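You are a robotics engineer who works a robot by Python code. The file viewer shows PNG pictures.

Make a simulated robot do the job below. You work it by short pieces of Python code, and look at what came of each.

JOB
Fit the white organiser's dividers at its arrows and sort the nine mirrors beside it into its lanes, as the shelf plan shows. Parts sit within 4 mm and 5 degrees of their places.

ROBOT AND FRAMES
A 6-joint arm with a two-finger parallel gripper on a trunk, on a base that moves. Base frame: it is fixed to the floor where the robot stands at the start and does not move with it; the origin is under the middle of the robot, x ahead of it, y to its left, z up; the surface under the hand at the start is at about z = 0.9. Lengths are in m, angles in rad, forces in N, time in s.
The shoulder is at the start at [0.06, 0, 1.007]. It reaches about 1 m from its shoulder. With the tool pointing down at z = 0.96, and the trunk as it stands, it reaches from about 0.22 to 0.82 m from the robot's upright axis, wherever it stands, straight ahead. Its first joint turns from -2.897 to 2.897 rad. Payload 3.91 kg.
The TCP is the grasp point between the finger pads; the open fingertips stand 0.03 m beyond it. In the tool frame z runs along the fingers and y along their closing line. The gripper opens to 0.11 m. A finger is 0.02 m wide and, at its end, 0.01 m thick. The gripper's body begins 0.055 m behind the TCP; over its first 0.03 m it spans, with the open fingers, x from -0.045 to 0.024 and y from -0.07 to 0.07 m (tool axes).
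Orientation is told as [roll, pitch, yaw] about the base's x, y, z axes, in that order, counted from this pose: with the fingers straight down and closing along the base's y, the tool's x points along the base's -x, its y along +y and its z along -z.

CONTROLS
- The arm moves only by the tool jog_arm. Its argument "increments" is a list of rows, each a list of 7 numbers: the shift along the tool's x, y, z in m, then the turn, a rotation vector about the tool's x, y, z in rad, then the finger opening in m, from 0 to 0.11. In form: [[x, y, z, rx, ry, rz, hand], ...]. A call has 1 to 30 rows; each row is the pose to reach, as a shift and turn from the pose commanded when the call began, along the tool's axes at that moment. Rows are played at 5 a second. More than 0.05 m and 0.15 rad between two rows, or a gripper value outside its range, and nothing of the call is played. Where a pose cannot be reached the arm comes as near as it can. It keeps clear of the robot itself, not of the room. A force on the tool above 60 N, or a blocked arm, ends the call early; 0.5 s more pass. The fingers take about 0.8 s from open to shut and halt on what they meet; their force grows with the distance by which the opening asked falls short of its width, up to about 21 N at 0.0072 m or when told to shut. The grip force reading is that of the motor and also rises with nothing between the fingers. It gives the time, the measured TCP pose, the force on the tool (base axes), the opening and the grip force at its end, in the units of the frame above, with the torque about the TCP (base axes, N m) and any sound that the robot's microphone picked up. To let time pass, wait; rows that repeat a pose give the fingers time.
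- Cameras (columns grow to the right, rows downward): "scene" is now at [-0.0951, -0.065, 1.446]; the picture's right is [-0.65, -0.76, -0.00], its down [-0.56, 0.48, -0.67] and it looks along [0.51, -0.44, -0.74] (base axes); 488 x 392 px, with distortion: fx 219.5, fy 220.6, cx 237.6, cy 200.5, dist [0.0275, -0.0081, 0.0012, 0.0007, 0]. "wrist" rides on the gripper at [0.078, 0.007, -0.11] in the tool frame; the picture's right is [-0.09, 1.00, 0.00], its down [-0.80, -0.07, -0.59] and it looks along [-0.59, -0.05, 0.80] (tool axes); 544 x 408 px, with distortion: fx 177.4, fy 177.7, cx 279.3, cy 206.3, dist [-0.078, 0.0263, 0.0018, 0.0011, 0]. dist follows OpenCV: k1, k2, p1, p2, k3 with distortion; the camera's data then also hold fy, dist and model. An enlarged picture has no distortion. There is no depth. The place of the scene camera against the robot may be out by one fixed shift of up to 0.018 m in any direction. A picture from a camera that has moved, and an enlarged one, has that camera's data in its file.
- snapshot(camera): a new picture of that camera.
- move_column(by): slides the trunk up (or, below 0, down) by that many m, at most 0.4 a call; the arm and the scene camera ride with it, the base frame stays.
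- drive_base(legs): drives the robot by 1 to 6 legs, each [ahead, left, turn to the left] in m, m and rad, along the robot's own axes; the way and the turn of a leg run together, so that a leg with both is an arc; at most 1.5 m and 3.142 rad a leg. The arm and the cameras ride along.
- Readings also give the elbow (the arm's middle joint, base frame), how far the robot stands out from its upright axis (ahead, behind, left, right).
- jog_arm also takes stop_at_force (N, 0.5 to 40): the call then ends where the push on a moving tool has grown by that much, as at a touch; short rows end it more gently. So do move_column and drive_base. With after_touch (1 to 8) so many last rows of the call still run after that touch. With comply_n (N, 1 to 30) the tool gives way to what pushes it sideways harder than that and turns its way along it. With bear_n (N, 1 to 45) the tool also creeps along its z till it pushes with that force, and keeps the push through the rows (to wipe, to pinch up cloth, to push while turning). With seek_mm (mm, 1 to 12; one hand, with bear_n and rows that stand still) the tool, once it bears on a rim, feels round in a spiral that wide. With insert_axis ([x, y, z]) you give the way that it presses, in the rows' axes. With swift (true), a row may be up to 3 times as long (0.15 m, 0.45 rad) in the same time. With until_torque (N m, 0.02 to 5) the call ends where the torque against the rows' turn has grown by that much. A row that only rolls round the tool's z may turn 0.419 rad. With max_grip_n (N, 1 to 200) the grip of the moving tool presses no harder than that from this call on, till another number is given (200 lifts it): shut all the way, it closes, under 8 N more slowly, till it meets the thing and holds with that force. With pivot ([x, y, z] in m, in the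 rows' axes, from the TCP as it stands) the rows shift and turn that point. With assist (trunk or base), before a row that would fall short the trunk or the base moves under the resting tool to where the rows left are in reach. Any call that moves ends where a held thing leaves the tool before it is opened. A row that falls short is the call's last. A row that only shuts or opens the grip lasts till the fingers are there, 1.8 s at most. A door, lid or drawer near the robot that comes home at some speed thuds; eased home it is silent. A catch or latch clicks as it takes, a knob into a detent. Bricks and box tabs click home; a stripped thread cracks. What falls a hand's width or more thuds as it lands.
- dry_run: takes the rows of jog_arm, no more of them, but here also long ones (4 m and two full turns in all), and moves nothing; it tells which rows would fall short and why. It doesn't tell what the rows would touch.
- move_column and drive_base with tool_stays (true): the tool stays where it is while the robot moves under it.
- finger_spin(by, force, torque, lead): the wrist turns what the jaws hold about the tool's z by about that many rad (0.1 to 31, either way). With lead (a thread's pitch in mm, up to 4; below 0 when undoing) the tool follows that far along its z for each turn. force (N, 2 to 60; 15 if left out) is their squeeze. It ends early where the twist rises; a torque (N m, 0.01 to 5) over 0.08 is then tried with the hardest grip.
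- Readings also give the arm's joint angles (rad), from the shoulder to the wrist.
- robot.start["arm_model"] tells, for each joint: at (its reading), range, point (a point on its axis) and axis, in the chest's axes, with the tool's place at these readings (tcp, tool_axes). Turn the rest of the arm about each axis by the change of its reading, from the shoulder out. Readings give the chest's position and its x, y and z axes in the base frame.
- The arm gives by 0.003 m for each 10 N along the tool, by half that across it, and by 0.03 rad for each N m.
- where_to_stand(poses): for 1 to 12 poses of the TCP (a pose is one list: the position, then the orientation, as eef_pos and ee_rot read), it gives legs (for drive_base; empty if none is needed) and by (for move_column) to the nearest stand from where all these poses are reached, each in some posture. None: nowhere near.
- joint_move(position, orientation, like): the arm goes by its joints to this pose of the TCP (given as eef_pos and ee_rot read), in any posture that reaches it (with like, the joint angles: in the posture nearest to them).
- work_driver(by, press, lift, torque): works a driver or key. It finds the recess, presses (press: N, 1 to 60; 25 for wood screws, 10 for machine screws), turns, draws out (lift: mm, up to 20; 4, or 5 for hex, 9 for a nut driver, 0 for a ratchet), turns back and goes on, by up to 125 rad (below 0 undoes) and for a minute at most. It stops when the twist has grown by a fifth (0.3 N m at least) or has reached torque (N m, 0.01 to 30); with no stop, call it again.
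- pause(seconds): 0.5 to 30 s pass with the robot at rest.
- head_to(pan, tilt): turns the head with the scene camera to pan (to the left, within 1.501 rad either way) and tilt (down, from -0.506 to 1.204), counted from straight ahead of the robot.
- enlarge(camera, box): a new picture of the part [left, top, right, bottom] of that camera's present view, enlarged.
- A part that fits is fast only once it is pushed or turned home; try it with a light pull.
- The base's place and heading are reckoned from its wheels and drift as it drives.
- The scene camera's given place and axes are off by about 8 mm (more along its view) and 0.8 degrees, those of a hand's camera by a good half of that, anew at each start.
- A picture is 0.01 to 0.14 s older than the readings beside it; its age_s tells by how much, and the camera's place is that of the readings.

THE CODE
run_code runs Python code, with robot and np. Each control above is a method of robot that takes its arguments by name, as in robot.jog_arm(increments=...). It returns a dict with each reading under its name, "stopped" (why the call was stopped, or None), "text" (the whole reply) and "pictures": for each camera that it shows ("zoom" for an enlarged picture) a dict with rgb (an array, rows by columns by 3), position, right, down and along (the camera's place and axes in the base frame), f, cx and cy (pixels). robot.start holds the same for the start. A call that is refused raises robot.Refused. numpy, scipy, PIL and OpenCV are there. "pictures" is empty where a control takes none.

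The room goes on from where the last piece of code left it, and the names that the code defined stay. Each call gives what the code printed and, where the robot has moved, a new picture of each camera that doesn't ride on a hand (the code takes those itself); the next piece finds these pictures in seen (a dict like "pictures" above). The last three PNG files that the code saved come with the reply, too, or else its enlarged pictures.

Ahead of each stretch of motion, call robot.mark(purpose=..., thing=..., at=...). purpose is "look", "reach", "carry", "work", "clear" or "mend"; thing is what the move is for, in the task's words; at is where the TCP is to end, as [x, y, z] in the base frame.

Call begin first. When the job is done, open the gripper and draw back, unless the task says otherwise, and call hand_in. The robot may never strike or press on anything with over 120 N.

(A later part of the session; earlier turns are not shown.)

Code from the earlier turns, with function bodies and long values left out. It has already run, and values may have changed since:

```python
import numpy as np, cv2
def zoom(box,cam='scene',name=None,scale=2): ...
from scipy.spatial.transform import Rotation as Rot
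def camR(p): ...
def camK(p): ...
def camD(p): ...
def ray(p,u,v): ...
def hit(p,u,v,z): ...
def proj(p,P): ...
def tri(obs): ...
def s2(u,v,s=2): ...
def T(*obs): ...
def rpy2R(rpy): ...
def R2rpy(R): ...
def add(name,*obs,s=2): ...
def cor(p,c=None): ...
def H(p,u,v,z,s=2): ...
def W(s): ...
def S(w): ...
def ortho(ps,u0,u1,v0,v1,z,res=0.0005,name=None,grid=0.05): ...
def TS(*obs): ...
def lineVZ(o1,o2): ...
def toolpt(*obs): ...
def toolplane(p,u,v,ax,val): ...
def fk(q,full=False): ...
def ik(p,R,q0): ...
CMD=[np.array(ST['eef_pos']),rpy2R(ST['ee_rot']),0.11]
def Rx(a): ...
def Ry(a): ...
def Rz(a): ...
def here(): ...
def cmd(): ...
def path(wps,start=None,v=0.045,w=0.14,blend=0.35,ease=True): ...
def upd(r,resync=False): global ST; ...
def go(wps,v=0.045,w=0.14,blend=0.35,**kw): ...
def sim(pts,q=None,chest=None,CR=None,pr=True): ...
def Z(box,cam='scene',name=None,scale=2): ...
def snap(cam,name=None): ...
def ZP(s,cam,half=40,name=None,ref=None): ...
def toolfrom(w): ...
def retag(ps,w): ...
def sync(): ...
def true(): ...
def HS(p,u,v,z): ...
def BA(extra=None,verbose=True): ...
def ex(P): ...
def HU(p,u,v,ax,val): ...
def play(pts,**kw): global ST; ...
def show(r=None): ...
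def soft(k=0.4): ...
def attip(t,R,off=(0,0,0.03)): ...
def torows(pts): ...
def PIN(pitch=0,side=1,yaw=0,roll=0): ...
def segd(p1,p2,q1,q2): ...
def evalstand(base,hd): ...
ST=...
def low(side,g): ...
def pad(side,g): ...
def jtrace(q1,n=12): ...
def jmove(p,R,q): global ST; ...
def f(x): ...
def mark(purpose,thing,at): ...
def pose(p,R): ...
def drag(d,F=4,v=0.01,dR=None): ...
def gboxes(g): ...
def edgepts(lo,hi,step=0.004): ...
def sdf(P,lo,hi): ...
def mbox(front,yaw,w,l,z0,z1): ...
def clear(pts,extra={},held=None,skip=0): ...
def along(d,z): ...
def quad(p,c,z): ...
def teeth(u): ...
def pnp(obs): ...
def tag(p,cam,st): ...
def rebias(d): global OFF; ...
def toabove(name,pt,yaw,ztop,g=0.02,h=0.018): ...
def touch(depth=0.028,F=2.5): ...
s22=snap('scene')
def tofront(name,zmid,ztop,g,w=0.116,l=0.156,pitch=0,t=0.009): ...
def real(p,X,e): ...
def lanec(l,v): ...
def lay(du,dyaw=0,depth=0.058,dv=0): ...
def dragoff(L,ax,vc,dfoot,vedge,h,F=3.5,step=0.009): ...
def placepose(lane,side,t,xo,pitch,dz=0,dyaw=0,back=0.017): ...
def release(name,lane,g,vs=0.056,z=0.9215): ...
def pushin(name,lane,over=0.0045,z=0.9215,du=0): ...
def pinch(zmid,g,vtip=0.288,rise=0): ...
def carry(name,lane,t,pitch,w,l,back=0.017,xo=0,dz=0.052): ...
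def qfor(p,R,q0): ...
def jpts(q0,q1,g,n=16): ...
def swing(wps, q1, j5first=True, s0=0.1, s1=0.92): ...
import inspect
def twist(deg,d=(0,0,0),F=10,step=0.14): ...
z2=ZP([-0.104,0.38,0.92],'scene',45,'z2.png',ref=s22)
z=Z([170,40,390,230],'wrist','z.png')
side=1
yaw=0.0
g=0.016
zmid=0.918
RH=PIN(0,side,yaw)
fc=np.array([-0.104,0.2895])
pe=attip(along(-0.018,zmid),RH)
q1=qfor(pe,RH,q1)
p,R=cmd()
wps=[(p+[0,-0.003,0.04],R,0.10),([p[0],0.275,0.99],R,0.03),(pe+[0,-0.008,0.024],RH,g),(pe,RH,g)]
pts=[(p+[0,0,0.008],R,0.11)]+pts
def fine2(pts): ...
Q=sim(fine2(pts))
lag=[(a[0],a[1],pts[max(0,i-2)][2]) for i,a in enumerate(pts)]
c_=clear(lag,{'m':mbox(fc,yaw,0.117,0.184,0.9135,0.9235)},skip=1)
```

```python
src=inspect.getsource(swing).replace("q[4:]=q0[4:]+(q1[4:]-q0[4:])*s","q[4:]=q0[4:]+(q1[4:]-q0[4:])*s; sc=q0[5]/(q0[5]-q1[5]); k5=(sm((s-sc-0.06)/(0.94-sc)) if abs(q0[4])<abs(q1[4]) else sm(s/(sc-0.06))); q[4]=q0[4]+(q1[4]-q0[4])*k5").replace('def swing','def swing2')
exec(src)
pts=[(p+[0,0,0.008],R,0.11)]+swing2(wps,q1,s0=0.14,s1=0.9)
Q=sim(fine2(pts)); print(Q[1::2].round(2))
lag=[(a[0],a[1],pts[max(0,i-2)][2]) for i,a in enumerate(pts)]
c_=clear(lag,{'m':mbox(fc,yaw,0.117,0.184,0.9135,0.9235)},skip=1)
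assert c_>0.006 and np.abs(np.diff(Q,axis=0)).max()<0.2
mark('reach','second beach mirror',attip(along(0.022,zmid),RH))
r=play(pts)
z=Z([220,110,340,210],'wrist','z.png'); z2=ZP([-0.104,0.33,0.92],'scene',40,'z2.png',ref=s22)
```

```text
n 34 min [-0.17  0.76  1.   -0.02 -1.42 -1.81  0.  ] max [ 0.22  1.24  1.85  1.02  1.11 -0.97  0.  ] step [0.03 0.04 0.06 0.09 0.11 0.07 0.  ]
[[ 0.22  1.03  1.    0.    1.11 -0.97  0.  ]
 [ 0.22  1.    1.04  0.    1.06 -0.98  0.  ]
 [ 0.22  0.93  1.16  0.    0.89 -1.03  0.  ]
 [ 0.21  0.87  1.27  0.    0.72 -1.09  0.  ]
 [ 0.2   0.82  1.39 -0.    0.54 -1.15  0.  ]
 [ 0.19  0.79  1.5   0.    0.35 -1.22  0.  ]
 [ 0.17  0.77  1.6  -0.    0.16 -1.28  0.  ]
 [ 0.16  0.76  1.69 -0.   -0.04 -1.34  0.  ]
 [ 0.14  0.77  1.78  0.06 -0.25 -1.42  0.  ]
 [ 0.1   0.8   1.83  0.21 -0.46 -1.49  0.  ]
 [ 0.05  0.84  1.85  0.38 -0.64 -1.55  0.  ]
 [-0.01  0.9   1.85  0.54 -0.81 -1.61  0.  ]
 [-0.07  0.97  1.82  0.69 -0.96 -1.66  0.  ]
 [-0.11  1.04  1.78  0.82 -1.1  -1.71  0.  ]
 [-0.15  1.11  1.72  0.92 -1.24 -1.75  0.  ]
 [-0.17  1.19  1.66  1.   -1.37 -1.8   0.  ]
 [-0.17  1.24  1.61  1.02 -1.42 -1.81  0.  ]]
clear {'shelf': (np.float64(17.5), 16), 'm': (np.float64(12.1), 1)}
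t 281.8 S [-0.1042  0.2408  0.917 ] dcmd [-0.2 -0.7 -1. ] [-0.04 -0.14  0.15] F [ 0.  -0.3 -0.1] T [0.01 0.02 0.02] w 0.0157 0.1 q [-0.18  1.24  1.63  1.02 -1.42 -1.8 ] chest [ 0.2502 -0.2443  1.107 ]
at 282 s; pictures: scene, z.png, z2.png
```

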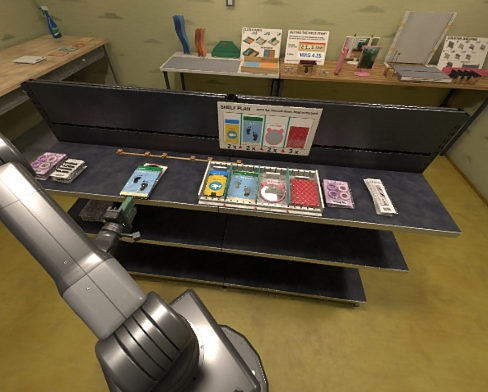

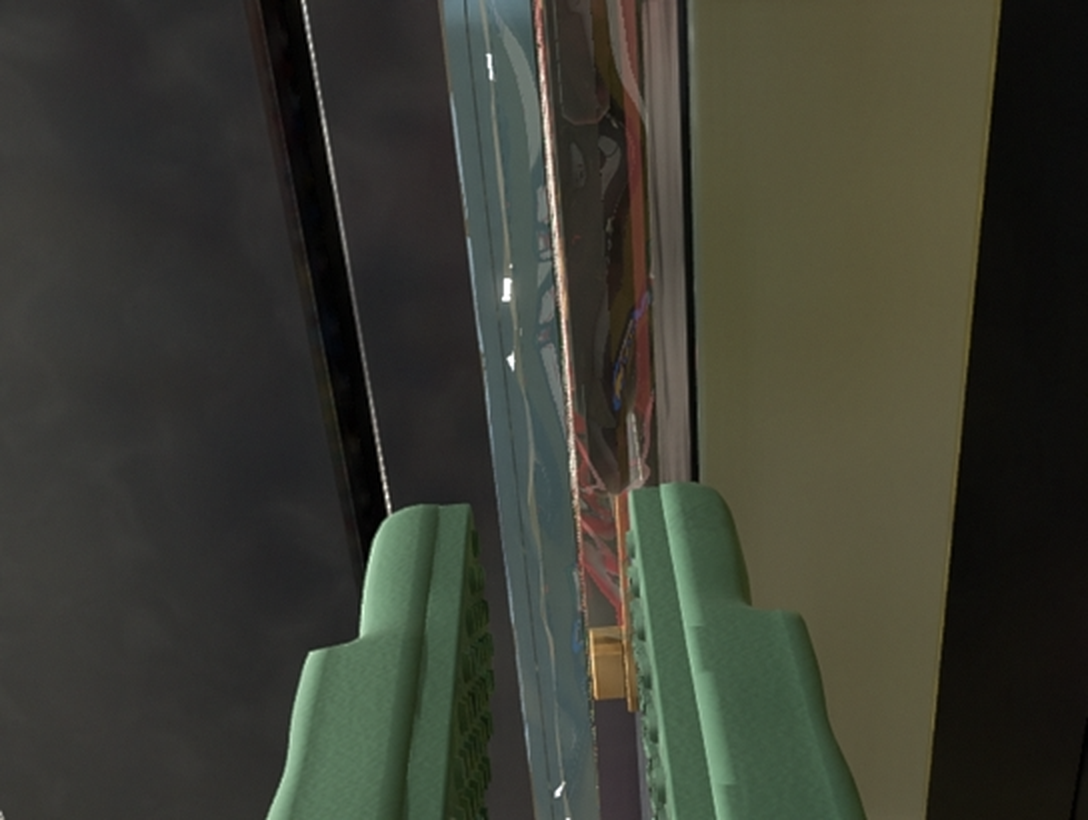

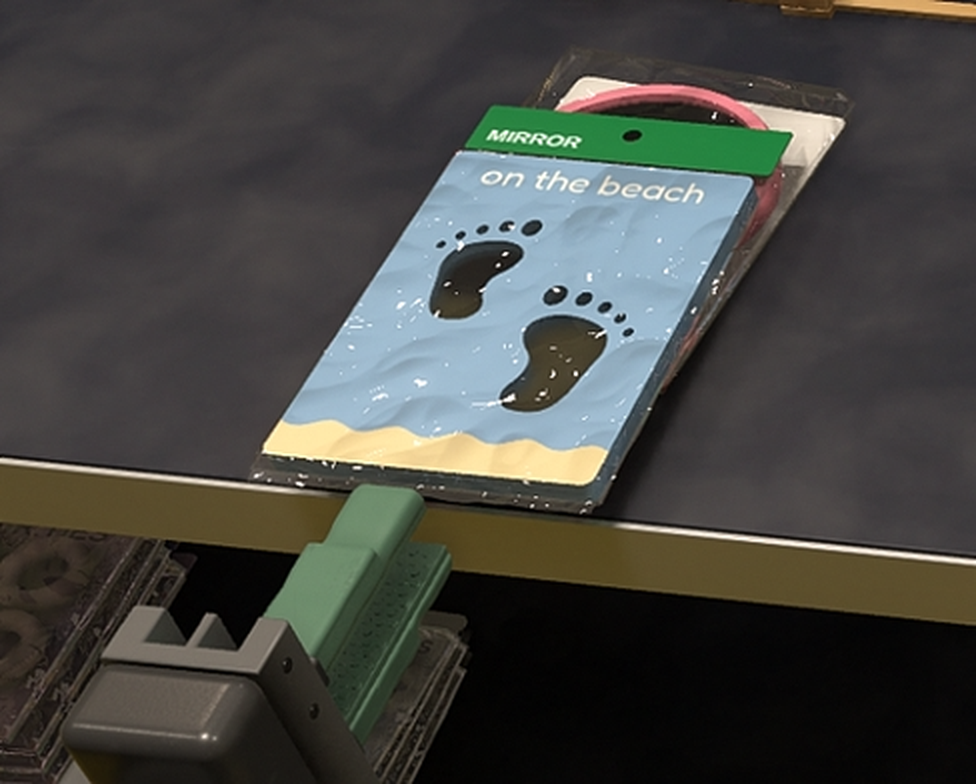

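```python
pt,Rt=true()
for nm,uv,v_ in (('top',(497,500),0.2895),('bot',(579,500),0.2895),('top',(530,800),0.2895),('bot',(598,800),0.2895),('rail',(698,470),0.2935),('railtop',(690,470),0.296)):
    print(nm,toolplane(z,*uv,2,v_-pt[1]))
for nm,uv in (('up in',(472,505)),('low in',(631,490)),('low out tip',(722,495)),('low out step',(750,600)),('thick',(800,615)),('up out step',(360,635))):
    print(nm,toolplane(z,*uv,0,0.01))
```

```text
top [ 0.0015 -0.0071  0.0487]
bot [0.0005 0.0029 0.0487]
top [-0.0447 -0.0076  0.0487]
bot [-0.0456  0.002   0.0487]
rail [0.0012 0.0178 0.0527]
railtop [0.0002 0.017  0.0552]
up in [ 0.01   -0.0085  0.0294]
low in [0.01   0.0087 0.0296]
low out tip [0.01   0.0181 0.0264]
low out step [0.01   0.0183 0.0037]
thick [0.01   0.0223 0.0002]
up out step [ 0.01   -0.0181  0.0033]
at 282 s; pictures: none, as the robot has not moved
```

```python
zmid=0.9205
r=go([(attip(along(-0.008,zmid),RH),RH,g),(attip(along(0.0235,zmid),RH),RH,g)],v=0.01,stop_at_force=3)
z=Z([220,110,340,210],'wrist','z.png'); z2=ZP([-0.104,0.33,0.92],'scene',40,'z2.png',ref=s22)
```

```text
t 284.0 S [-0.1044  0.2834  0.9195] dcmd [-0.4  0.4 -1. ] [ 0.02 -0.    0.22] F [-1.1 -0.1 -0.1] T [-0.    0.04  0.  ] w 0.0157 0.0 q [-0.1   1.24  1.57  0.95 -1.37 -1.84] chest [ 0.2503 -0.244   1.107 ]
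at 284 s; pictures: scene, z.png, z2.png
```

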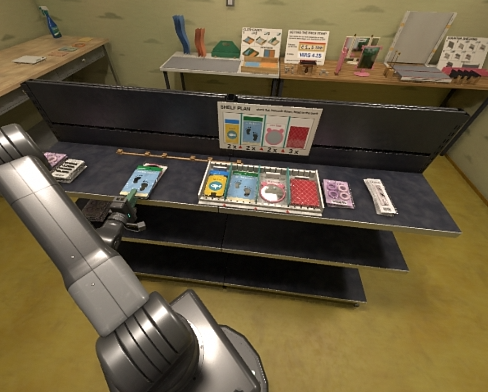

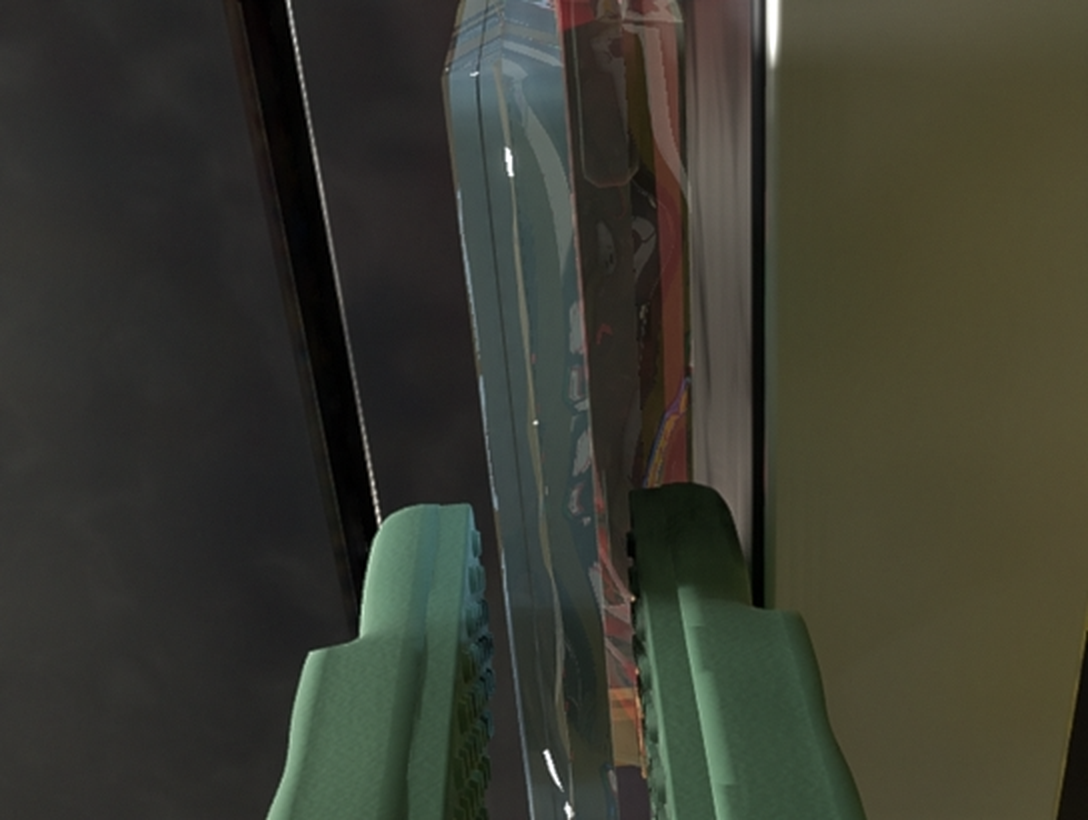

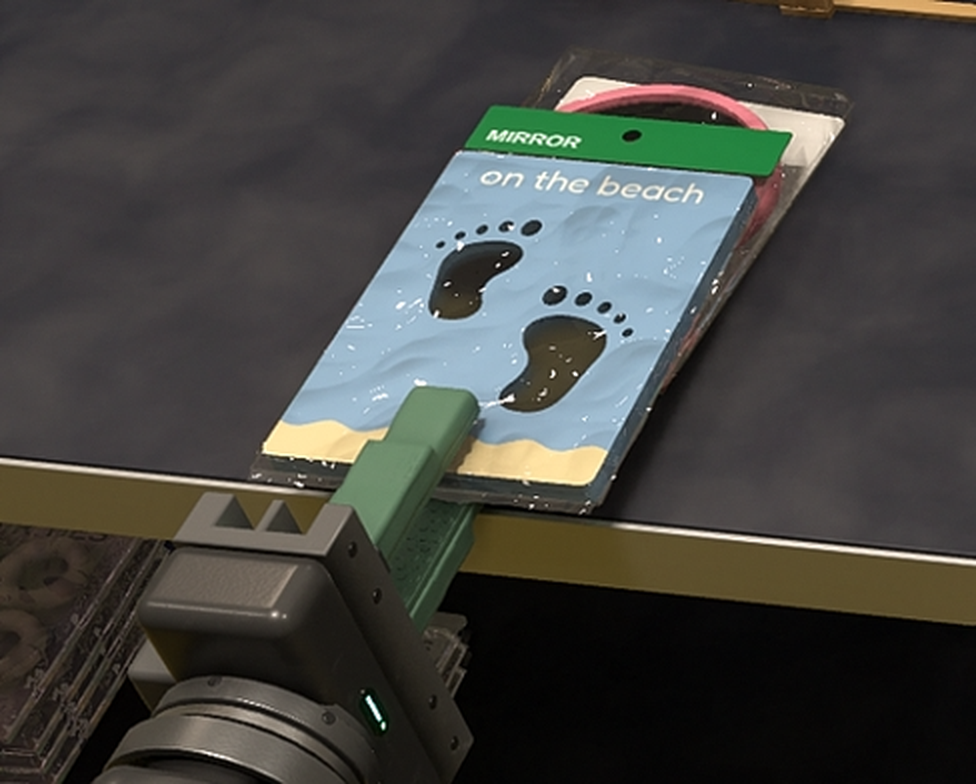

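```python
p,R=cmd(); r=play([(p,R,0.0)]); t=r['width']; assert 0.006<t<0.02
r=carry('second beach mirror',2,t,3,0.117,0.184,back=0.026,dz=0.05)
z=ZP([0.32,0.39,0.96],'scene',40,'z.png',ref=s22); w=Z([150,0,400,260],'wrist','w.png')
```

```text
t 284.8 S [-0.104   0.2831  0.9199] dcmd [ 0.   0.1 -0.6] [ 0.1  -0.02  0.21] F [ 0.  -0.1 -0.1] T [ 0.03  0.02 -0.01] w 0.0083 21.3 q [-0.1   1.24  1.57  0.95 -1.37 -1.84] chest [ 0.2503 -0.2441  1.107 ]
n 14 min [-0.1   1.02  1.57 -0.17 -1.65 -1.91  0.  ] max [ 1.01  1.21  2.18  0.96 -1.31 -1.56  0.  ] step [0.16 0.1  0.09 0.16 0.05 0.08 0.  ]
clear {'d0': (np.float64(8.1), 13), 'd1': (np.float64(7.9), 13)}
t 288.6 S [0.3206 0.2644 0.9726] dcmd [ 0.4 -0.1 -2.4] [ 0.16  0.16 -0.3 ] F [ 0.9 -0.2 -1.6] T [-0.08 -0.    0.01] w 0.0083 21.2 q [ 1.01  1.13  2.16 -0.17 -1.67 -1.59] chest [ 0.2532 -0.2426  1.1063]
at 289 s; pictures: scene, z.png, w.png
```

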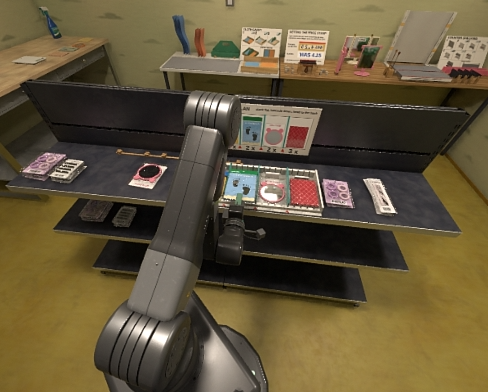

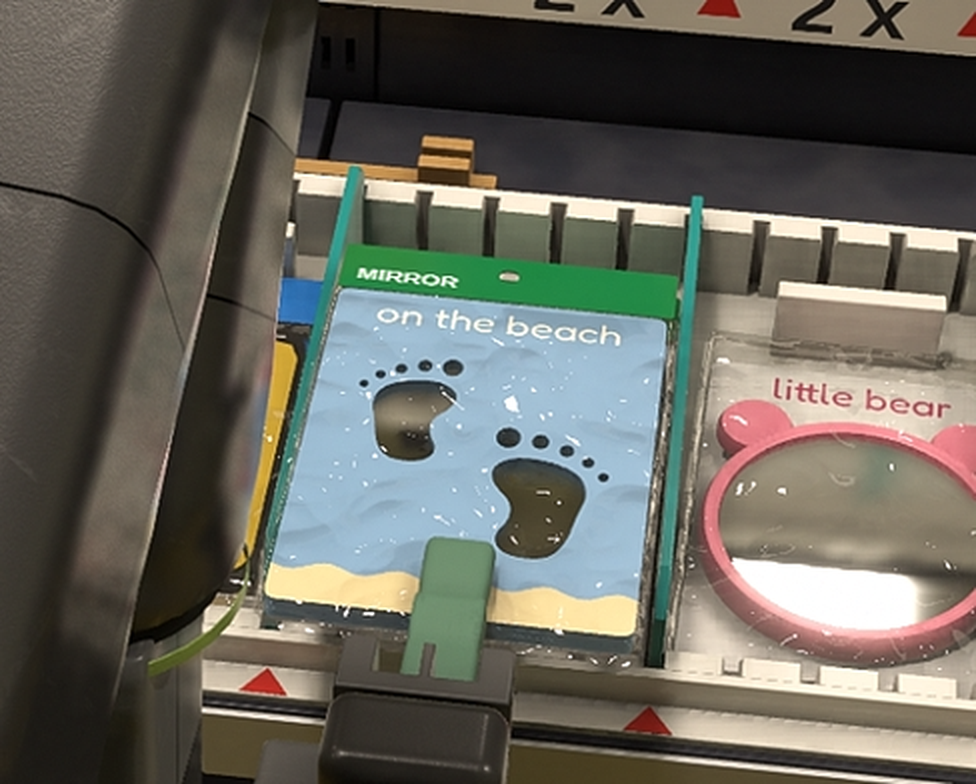

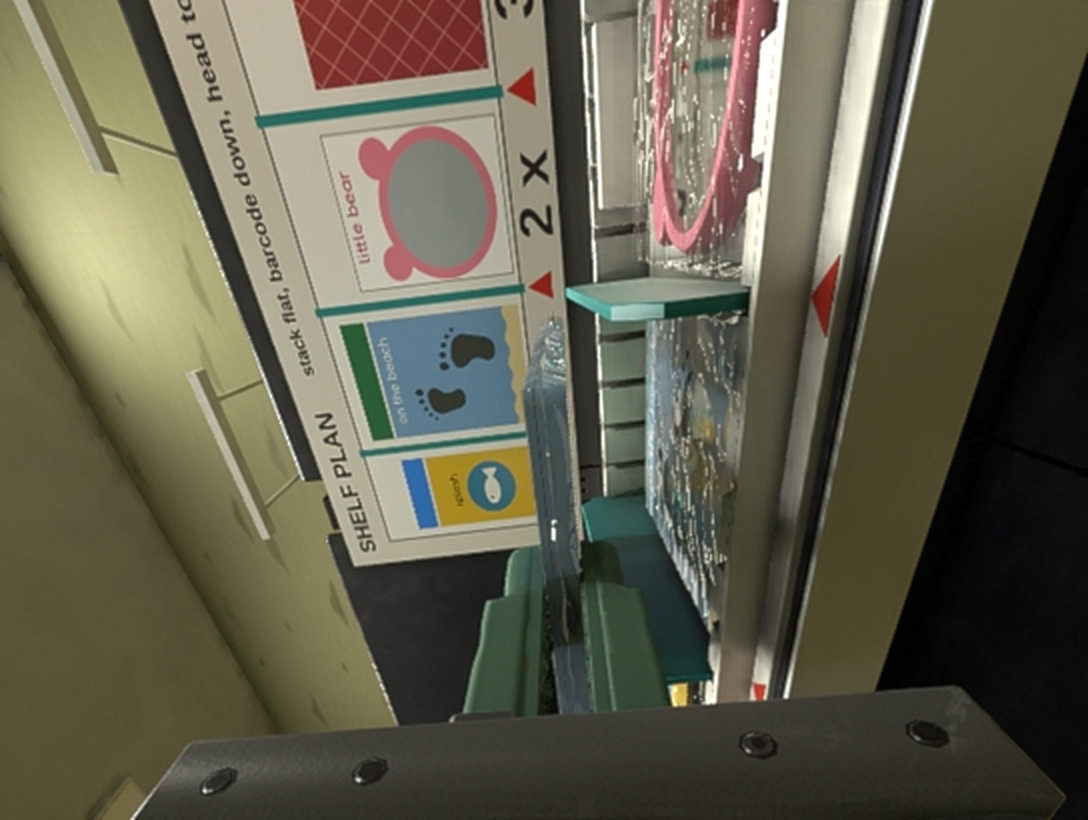

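```python
for zz in (0.957,0.96,0.963):
    a,b=HS(z,350,244,zz),HS(z,679,277,zz); print('hdr',a,b,(a+b)/2,np.linalg.norm(a-b))
for zz in (0.9755,0.977):
    a,b=HS(z,263,596,zz),HS(z,636,638,zz); print('foot',a,b,(a+b)/2,np.linalg.norm(a-b))
a,b=HS(z,340,288,0.967),HS(z,668,322,0.967); print('bodytop',a,b,(a+b)/2,np.linalg.norm(a-b))
print('d0',HS(z,356,168,.9518),HS(z,334,255,.9518),'d1',HS(z,697,198,.9518),HS(z,689,290,.9518),HS(z,665,565,.9518))
print('arrows',HS(z,268,668,.904),HS(z,648,707,.904), lanec(2,0.33),lanec(2,0.45))
z3=ZP([0.32,0.46,0.96],'scene',20,'z3.png',ref=s22)
```

```text
hdr [0.2647 0.4614 0.957 ] [0.3805 0.4589 0.957 ] [0.3226 0.4602 0.957 ] 0.11582829192409706
hdr [0.2651 0.4578 0.96  ] [0.3804 0.4554 0.96  ] [0.3228 0.4566 0.96  ] 0.11525881881371965
hdr [0.2656 0.4543 0.963 ] [0.3803 0.4518 0.963 ] [0.323  0.4531 0.963 ] 0.11468934570334245
foot [0.2632 0.2743 0.9755] [0.3753 0.2716 0.9755] [0.3192 0.273  0.9755] 0.11220022645878537
foot [0.2634 0.273  0.977 ] [0.3753 0.2703 0.977 ] [0.3194 0.2716 0.977 ] 0.11191578477577964
bodytop [0.2659 0.4262 0.967 ] [0.3776 0.4234 0.967 ] [0.3218 0.4248 0.967 ] 0.11173871115042631
d0 [0.2604 0.5104 0.9518] [0.259  0.4609 0.9518] d1 [0.3849 0.5097 0.9518] [0.3844 0.4586 0.9518] [0.3831 0.3252 0.9518]
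arrows [0.2576 0.3078 0.904 ] [0.3825 0.3067 0.904 ] 0.320523 0.32150700000000004
at 289 s; pictures: z3.png
```

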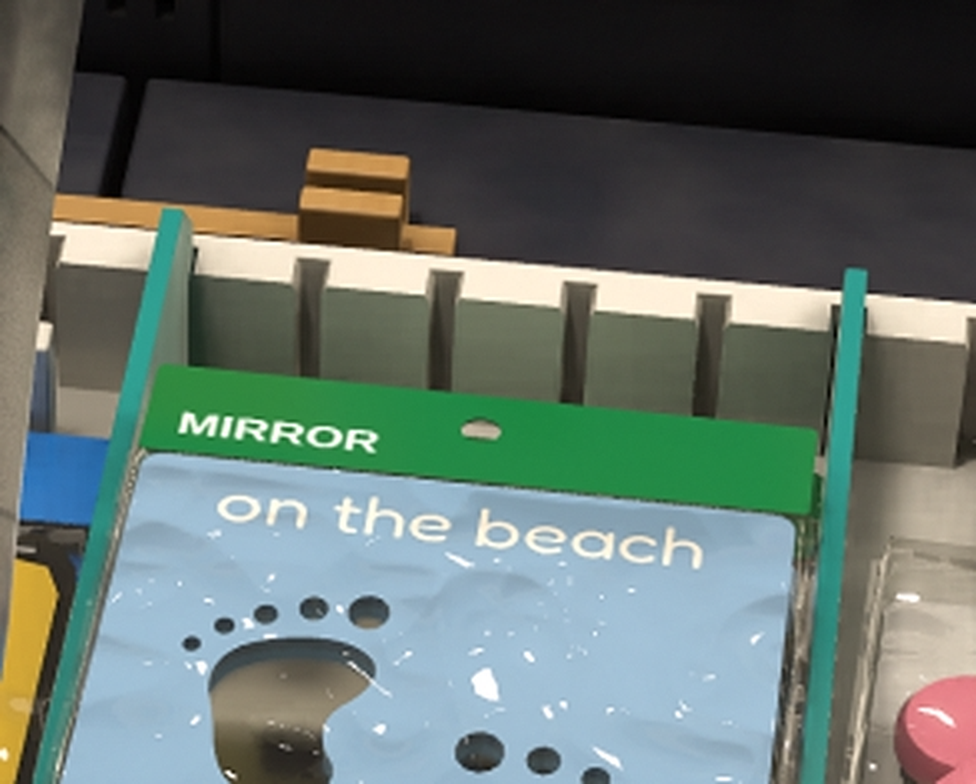

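```python
tip=lay(0.0008,0.55,depth=0.056)
z=ZP([0.32,0.39,0.92],'scene',40,'z.png',ref=s22); w=Z([190,40,380,230],'wrist','w.png')
```

```text
t 291.6 S [0.3209 0.2647 0.9241] dcmd [-0.   0.2 -0. ] [ 0.66  0.07 -0.18] F [ 1.  -0.7  0.8] T [ 0.01  0.02 -0.04] w 0.0082 21.2 q [ 1.02  1.29  2.1  -0.19 -1.77 -1.62] chest [ 0.2532 -0.2426  1.1062]
    ["stopped in row 9: the force on the tool changed by as much as was asked; the commanded pose now lies on the row's line, as far along as the tool got"]
pad tip [0.321  0.2945 0.9188]
at 292 s; pictures: scene, z.png, w.png
```

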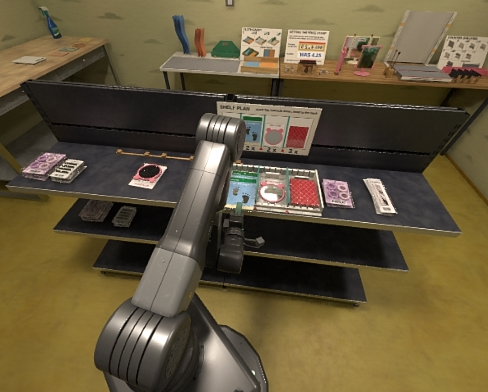

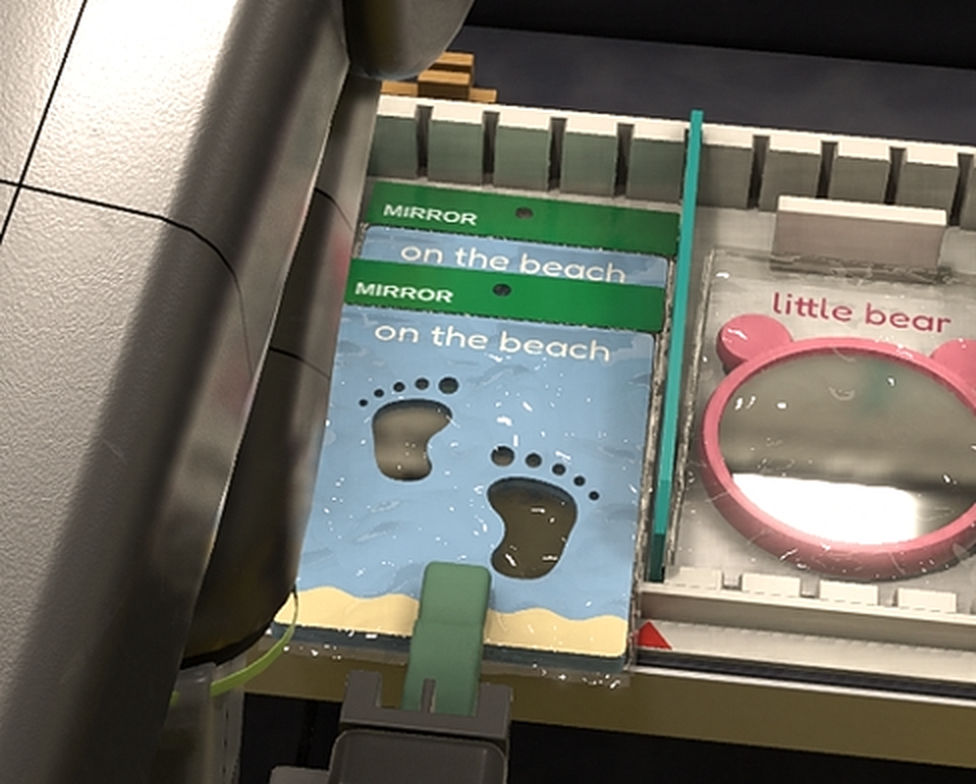

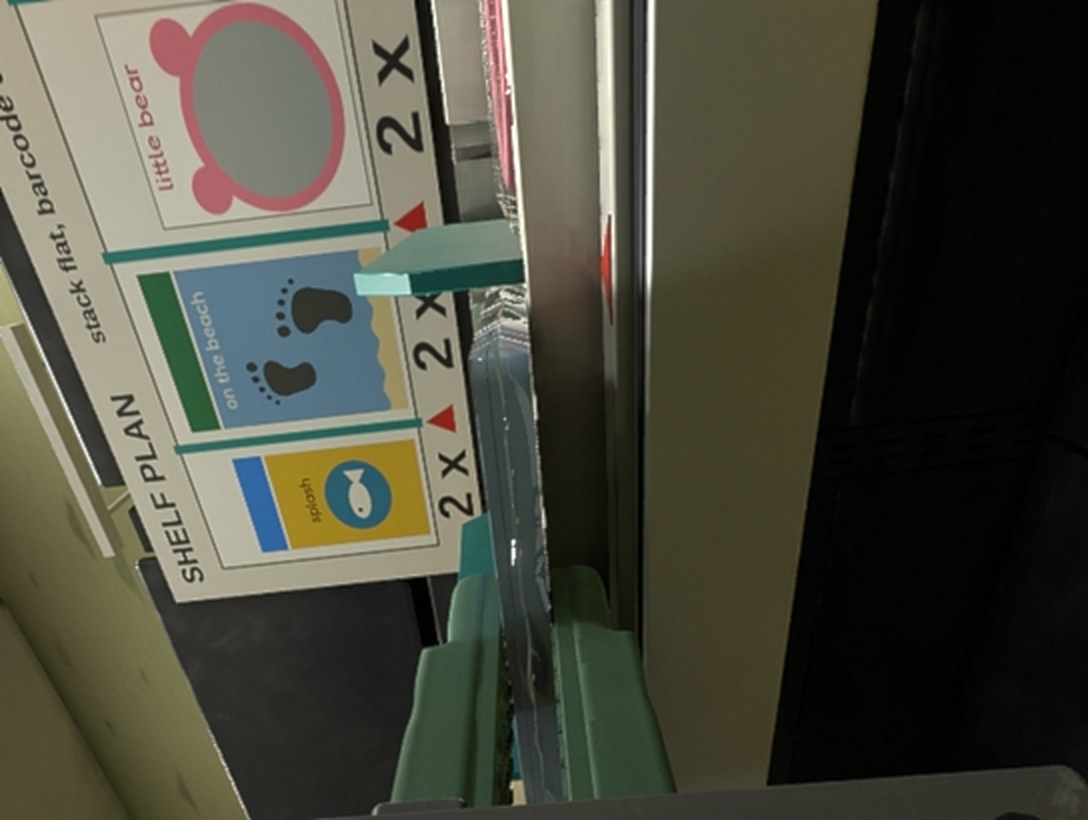

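```python
r=release('second beach mirror',2,0.016,vs=0.06,z=0.9205)
z0=ZP([0.32,0.39,0.92],'scene',40,'z0.png',ref=s22)
r=pushin('second beach mirror',2,over=0.005,z=0.9205)
z=ZP([0.32,0.39,0.92],'scene',40,'z.png',ref=s22); w=Z([190,40,380,230],'wrist','w.png')
```

```text
t 292.3 S [0.3221 0.2643 0.9235] dcmd [ 1.1 -0.1 -0.7] [ 0.23 -0.02 -0.19] F [-0.2  0.3  0.8] T [0.01 0.02 0.  ] w 0.0161 0.1 q [ 1.02  1.28  2.1  -0.19 -1.76 -1.62] chest [ 0.2532 -0.2426  1.1062]
t 293.7 S [0.3203 0.2312 0.9416] dcmd [-0.7 -0.1  1.1] [ 0.03  0.   -0.2 ] F [-0.7  0.1  0. ] T [-0.01 -0.01  0.01] w 0.0161 0.0 q [ 1.04  1.27  2.2  -0.22 -1.84 -1.64] chest [ 0.2531 -0.2428  1.1063]
t 296.8 S [0.3206 0.297  0.9409] dcmd [-0.9  0.8  0.4] [ 0.2  -0.01 -0.2 ] F [-0.6  0.1  1.2] T [-0.01 -0.01 -0.01] w 0.0159 0.0 q [ 1.    1.21  2.04 -0.17 -1.63 -1.59] chest [ 0.2532 -0.2426  1.1063]
low corner [0.3207 0.3261 0.921 ] teeth 0.3202266
at 297 s; pictures: scene, z0.png, z.png, w.png
```

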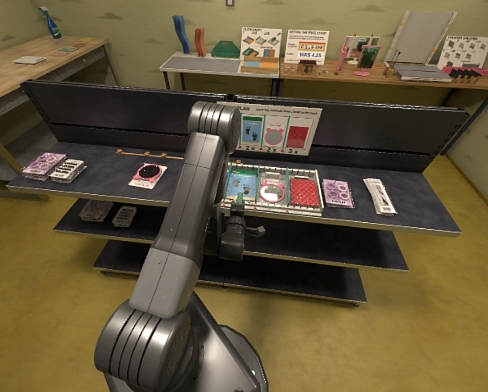

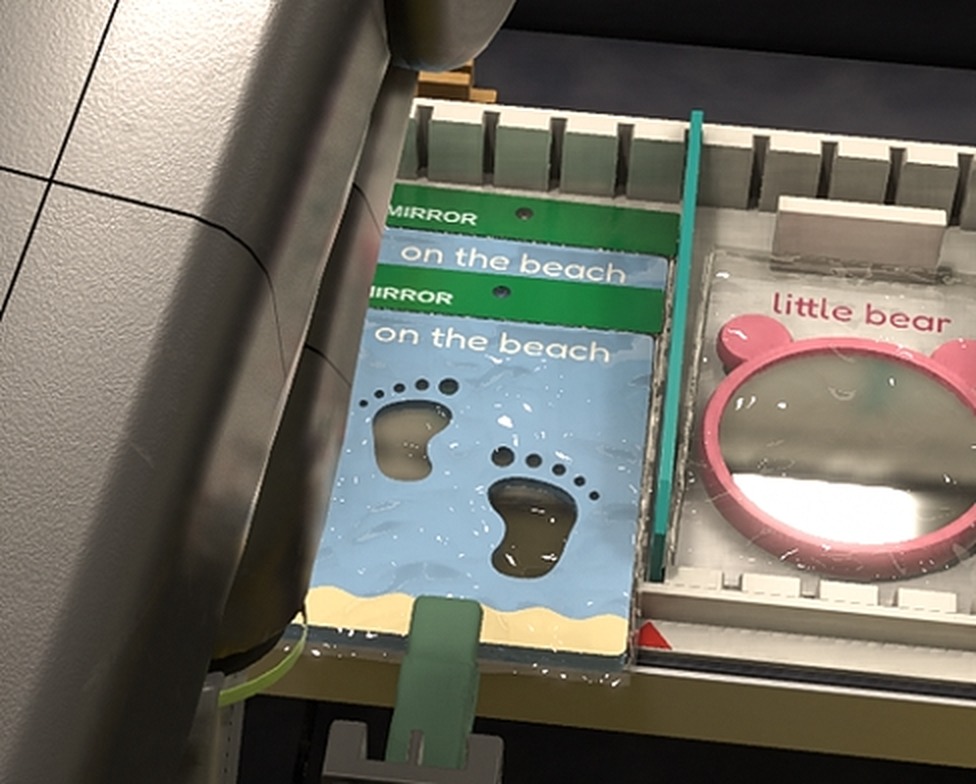

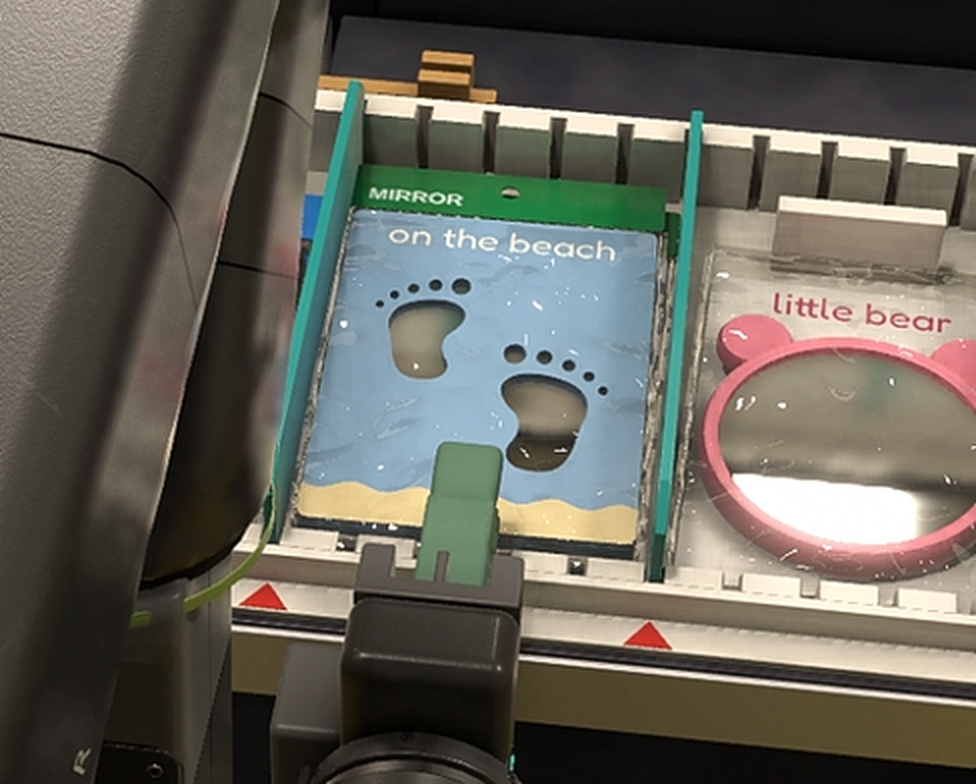

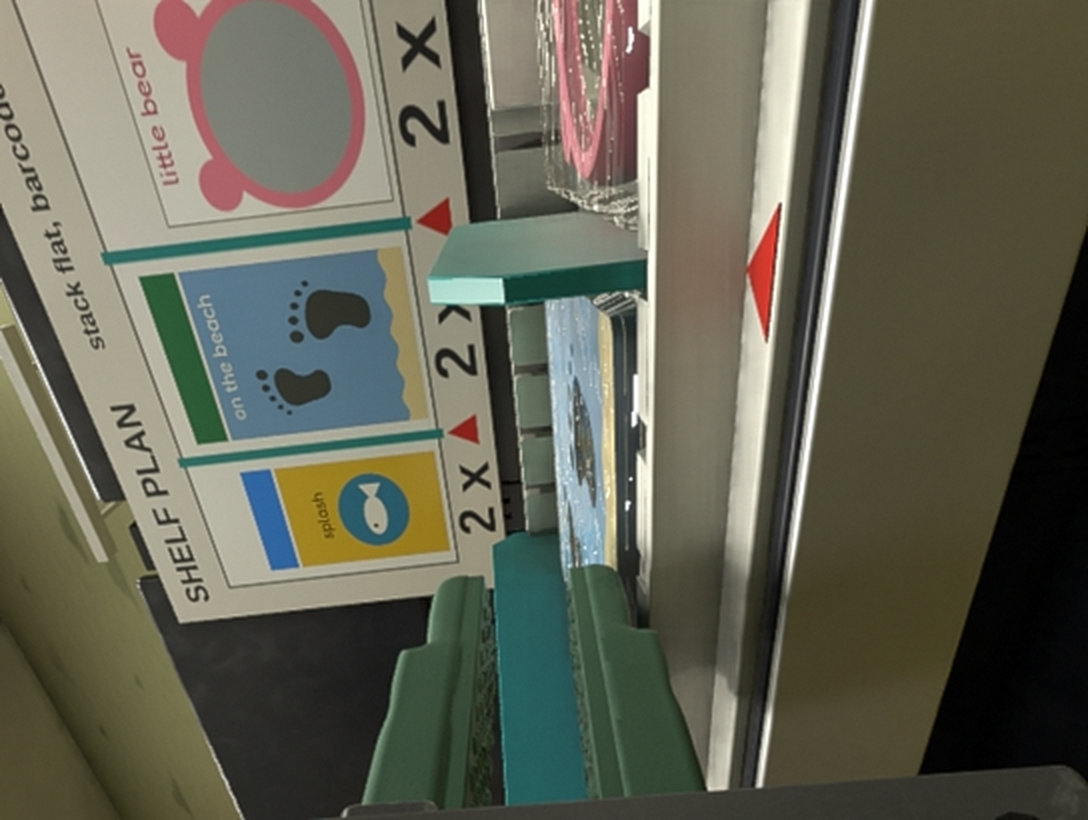

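```python
pt,Rt=true()
for uv in ((604,330),(615,560)):
    X=toolplane(w,*uv,2,0.031); print(pt+Rt@X)
for uv in ((652,330),(655,560)):
    X=toolplane(w,*uv,2,0.011); print('wall top',pt+Rt@X)
a,b=HS(z,296,514,0.9225),HS(z,636,547,0.9225); print('foot',a,b,(a+b)/2,np.linalg.norm(a-b))
a,b=HS(z,355,209,0.9225),HS(z,657,234,0.9225); print('bodytop',a,b,(a+b)/2,np.linalg.norm(a-b),lanec(2,0.48))
zb=ZP([-0.105,0.435,0.905],'scene',25,'zb.png',ref=s22); z3=ZP([0.35,0.33,0.92],'scene',15,'z3.png',ref=s22)
```

```text
[0.3742 0.327  0.9219]
[0.3309 0.327  0.9207]
wall top [0.3765 0.3068 0.9176]
wall top [0.3392 0.3068 0.9165]
foot [0.2651 0.3223 0.9225] [0.3762 0.3219 0.9225] [0.3207 0.3221 0.9225] 0.11116853362113913
bodytop [0.2646 0.4744 0.9225] [0.3747 0.4752 0.9225] [0.3196 0.4748 0.9225] 0.11007127919674424 0.321753
at 297 s; pictures: zb.png, z3.png
```

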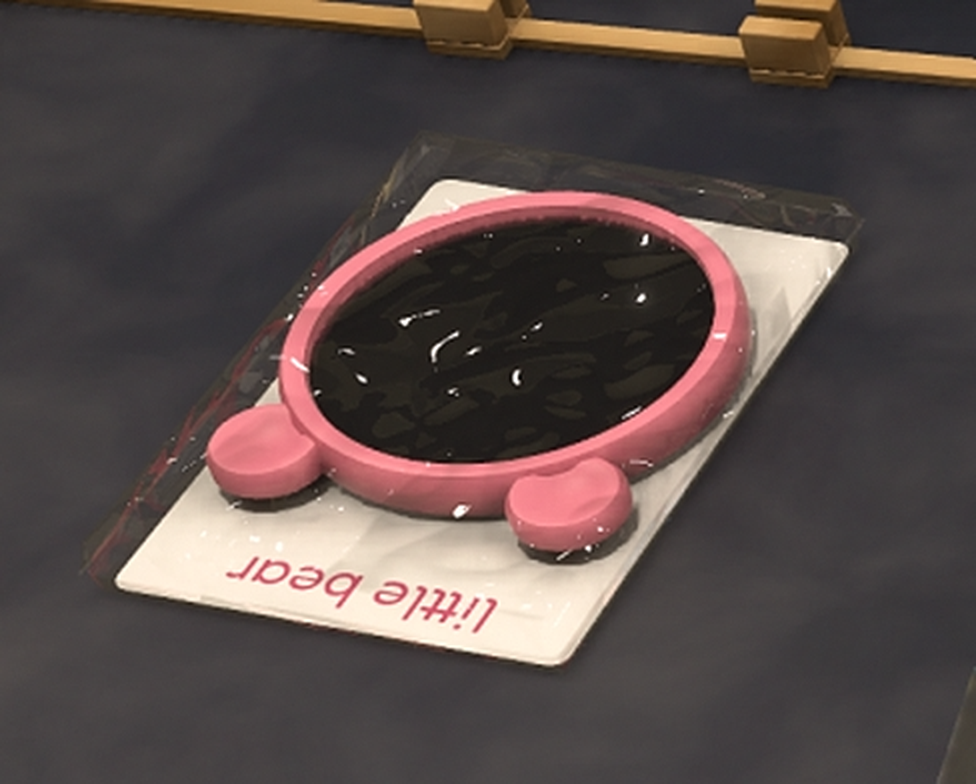

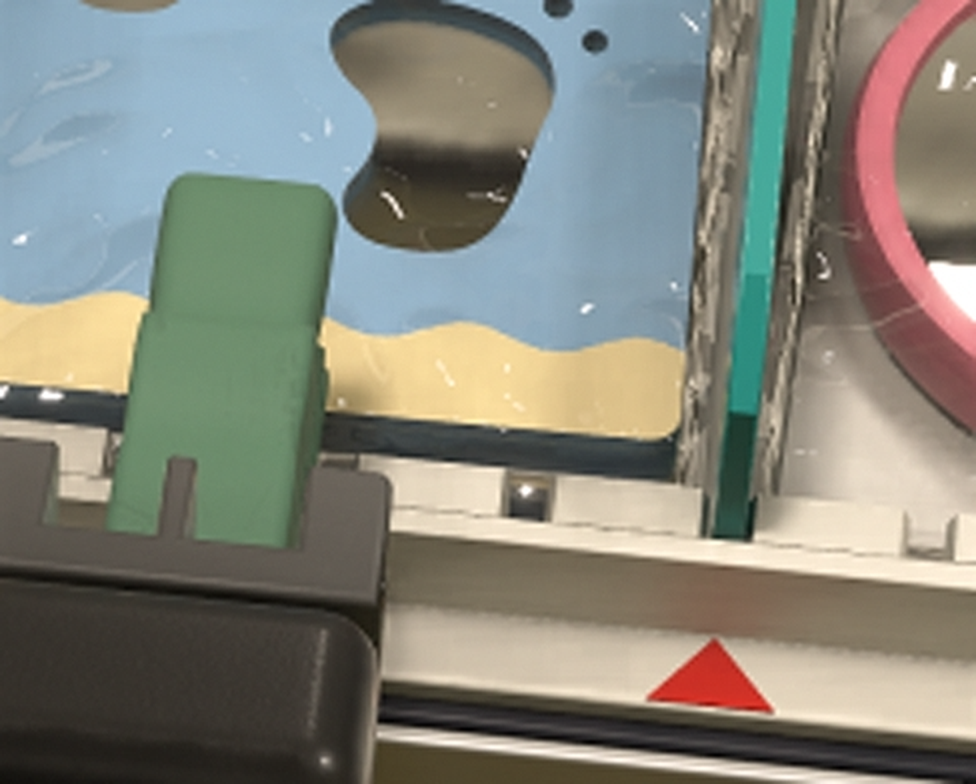

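```python
print(quad(zb,[(112,584),(563,667),(850,244),(436,178)],0.9005))
P4=np.array([HS(zb,*uv,0.9005) for uv in [(112,584),(563,667),(850,244),(436,178)]]); cen=P4.mean(0)[:2]
d=(P4[2]+P4[3]-P4[0]-P4[1]); y_=-np.degrees(np.arctan2(d[0],d[1])); print(cen,y_)
RT=PIN(90,1,y_); pe=np.r_[cen,0.913+0.03+0.016]
q1=qfor(pe,RT,[0.28,1.13,0,0.74,0,1.27,-1.0]); print(q1)
p,R=cmd()
wps=[(p+[-0.003,-0.025,0.055],R,0.016),([0.14,0.31,1.02],R,0.06),(pe+[0.02,-0.008,0.04],RT,0.11),(pe,RT,0.11)]
pts=swing2(wps,q1,s0=0.1,s1=0.92); Q=sim(fine2(pts)); print(Q[1::2].round(2))
ex={'m':mbox(cen-0.078*(Rz(y_)@[0,1,0])[:2],y_,0.116,0.156,0.898,0.913)}
c_=clear(pts,ex,skip=1); print([x[0].round(3).tolist() for x in pts])
```

```text
front [-0.1117  0.3608  0.9005] yaw -5.99 -6.17 len 0.1491 wid 0.1094
(array([-0.1117,  0.3608,  0.9005]), np.float64(-5.987936407218724))
[-0.1039  0.435 ] -5.987936407218726
[ 0.2804  1.1633  0.      0.7176 -0.001   1.2604 -0.9185]
n 30 min [ 0.28  0.64  0.69 -0.16 -1.62 -1.59  0.  ] max [ 0.99  1.18  2.17  0.04  1.27 -0.92  0.  ] step [0.05 0.08 0.12 0.14 0.13 0.16 0.  ]
[[ 0.99  1.16  2.08 -0.16 -1.62 -1.59  0.  ]
 [ 0.95  1.    2.16 -0.15 -1.46 -1.55  0.  ]
 [ 0.86  0.89  2.17 -0.13 -1.25 -1.5   0.  ]
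 [ 0.77  0.8   2.15 -0.1  -1.02 -1.45  0.  ]
 [ 0.68  0.72  2.1  -0.06 -0.77 -1.39  0.  ]
 [ 0.6   0.66  2.03 -0.03 -0.53 -1.34  0.  ]
 [ 0.54  0.64  1.93  0.   -0.29 -1.29  0.  ]
 [ 0.5   0.64  1.81  0.04 -0.05 -1.26  0.  ]
 [ 0.46  0.67  1.69 -0.01  0.16 -1.16  0.  ]
 [ 0.43  0.72  1.55 -0.    0.39 -1.12  0.  ]
 [ 0.39  0.79  1.39 -0.    0.61 -1.07  0.  ]
 [ 0.36  0.88  1.19 -0.    0.85 -1.02  0.  ]
 [ 0.32  0.99  0.96 -0.    1.07 -0.96  0.  ]
 [ 0.29  1.13  0.74 -0.    1.26 -0.92  0.  ]
 [ 0.28  1.18  0.69 -0.    1.27 -0.92  0.  ]]
clear {'d0': (np.float64(18.6), 2), 'm': (np.float64(16.0), 14)}
[[0.32, 0.287, 0.96], [0.302, 0.276, 0.994], [0.264, 0.283, 1.003], [0.225, 0.291, 1.008], [0.189, 0.299, 1.013], [0.155, 0.308, 1.017], [0.124, 0.319, 1.018], [0.096, 0.333, 1.016], [0.069, 0.347, 1.013], [0.041, 0.362, 1.011], [0.011, 0.377, 1.008], [-0.023, 0.395, 1.005], [-0.061, 0.415, 1.0], [-0.094, 0.431, 0.978], [-0.104, 0.435, 0.959]]
at 297 s; pictures: none, as the robot has not moved
```

```python
mark('reach','second bear mirror',np.r_[cen,0.943])
r=play(pts)
z=Z([190,60,370,230],'wrist','z.png')
```

```text
t 300.9 S [-0.1019  0.4351  0.9628] dcmd [2.  0.2 3.8] [-0.04  0.11  0.13] F [-1.   1.1 -0.8] T [0. 0. 0.] w 0.1094 0.0 q [ 0.29  1.15  0.73  0.    1.26 -0.93] chest [ 0.2509 -0.2432  1.1066]
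at 301 s; pictures: scene, z.png
```

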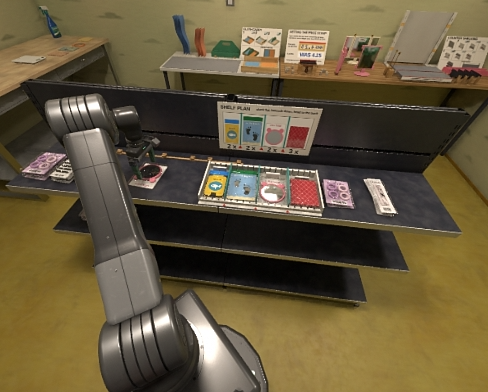

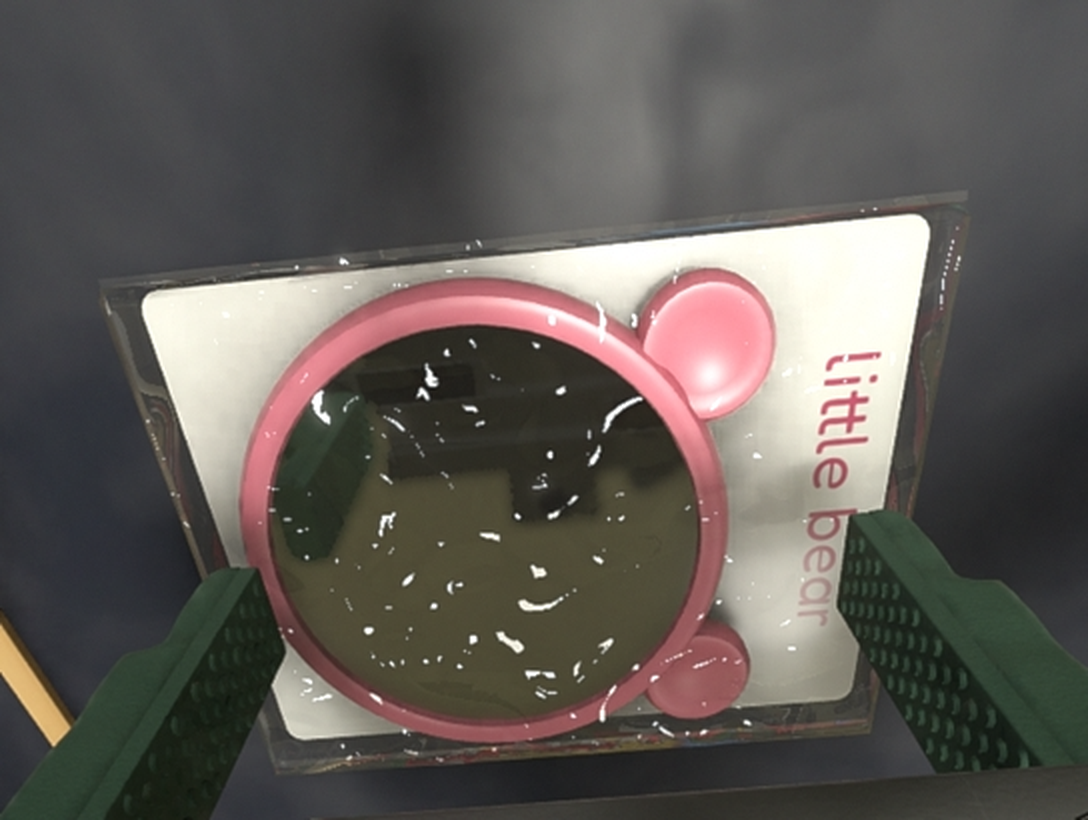

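```python
cs=[(850,698),(933,210),(138,294),(288,742)]; quad(z,cs,0.9005); c2=np.mean([HS(z,*uv,0.9005) for uv in cs],0); print(c2)
p,R=cmd()
r=go([(p+[0,0,-0.024],R,0.11)],v=0.004,stop_at_force=3)
z=Z([170,40,390,230],'wrist','z.png')
```

```text
front [-0.1117  0.361   0.9005] yaw -5.9 -6.62 len 0.151 wid 0.111
[-0.1039  0.4361  0.9005]
t 302.9 S [-0.1015  0.4351  0.9444] dcmd [ 2.4  0.1 -0. ] [-0.01 -0.03  0.26] F [ 0.9  0.3 -0.4] T [ 0.02 -0.01  0.03] w 0.1095 0.0 q [ 0.29  1.18  0.73  0.    1.23 -0.93] chest [ 0.2509 -0.2432  1.1066]
    ["stopped in row 7: the force on the tool changed by as much as was asked; the commanded pose now lies on the row's line, as far along as the tool got"]
at 303 s; pictures: scene, z.png
```

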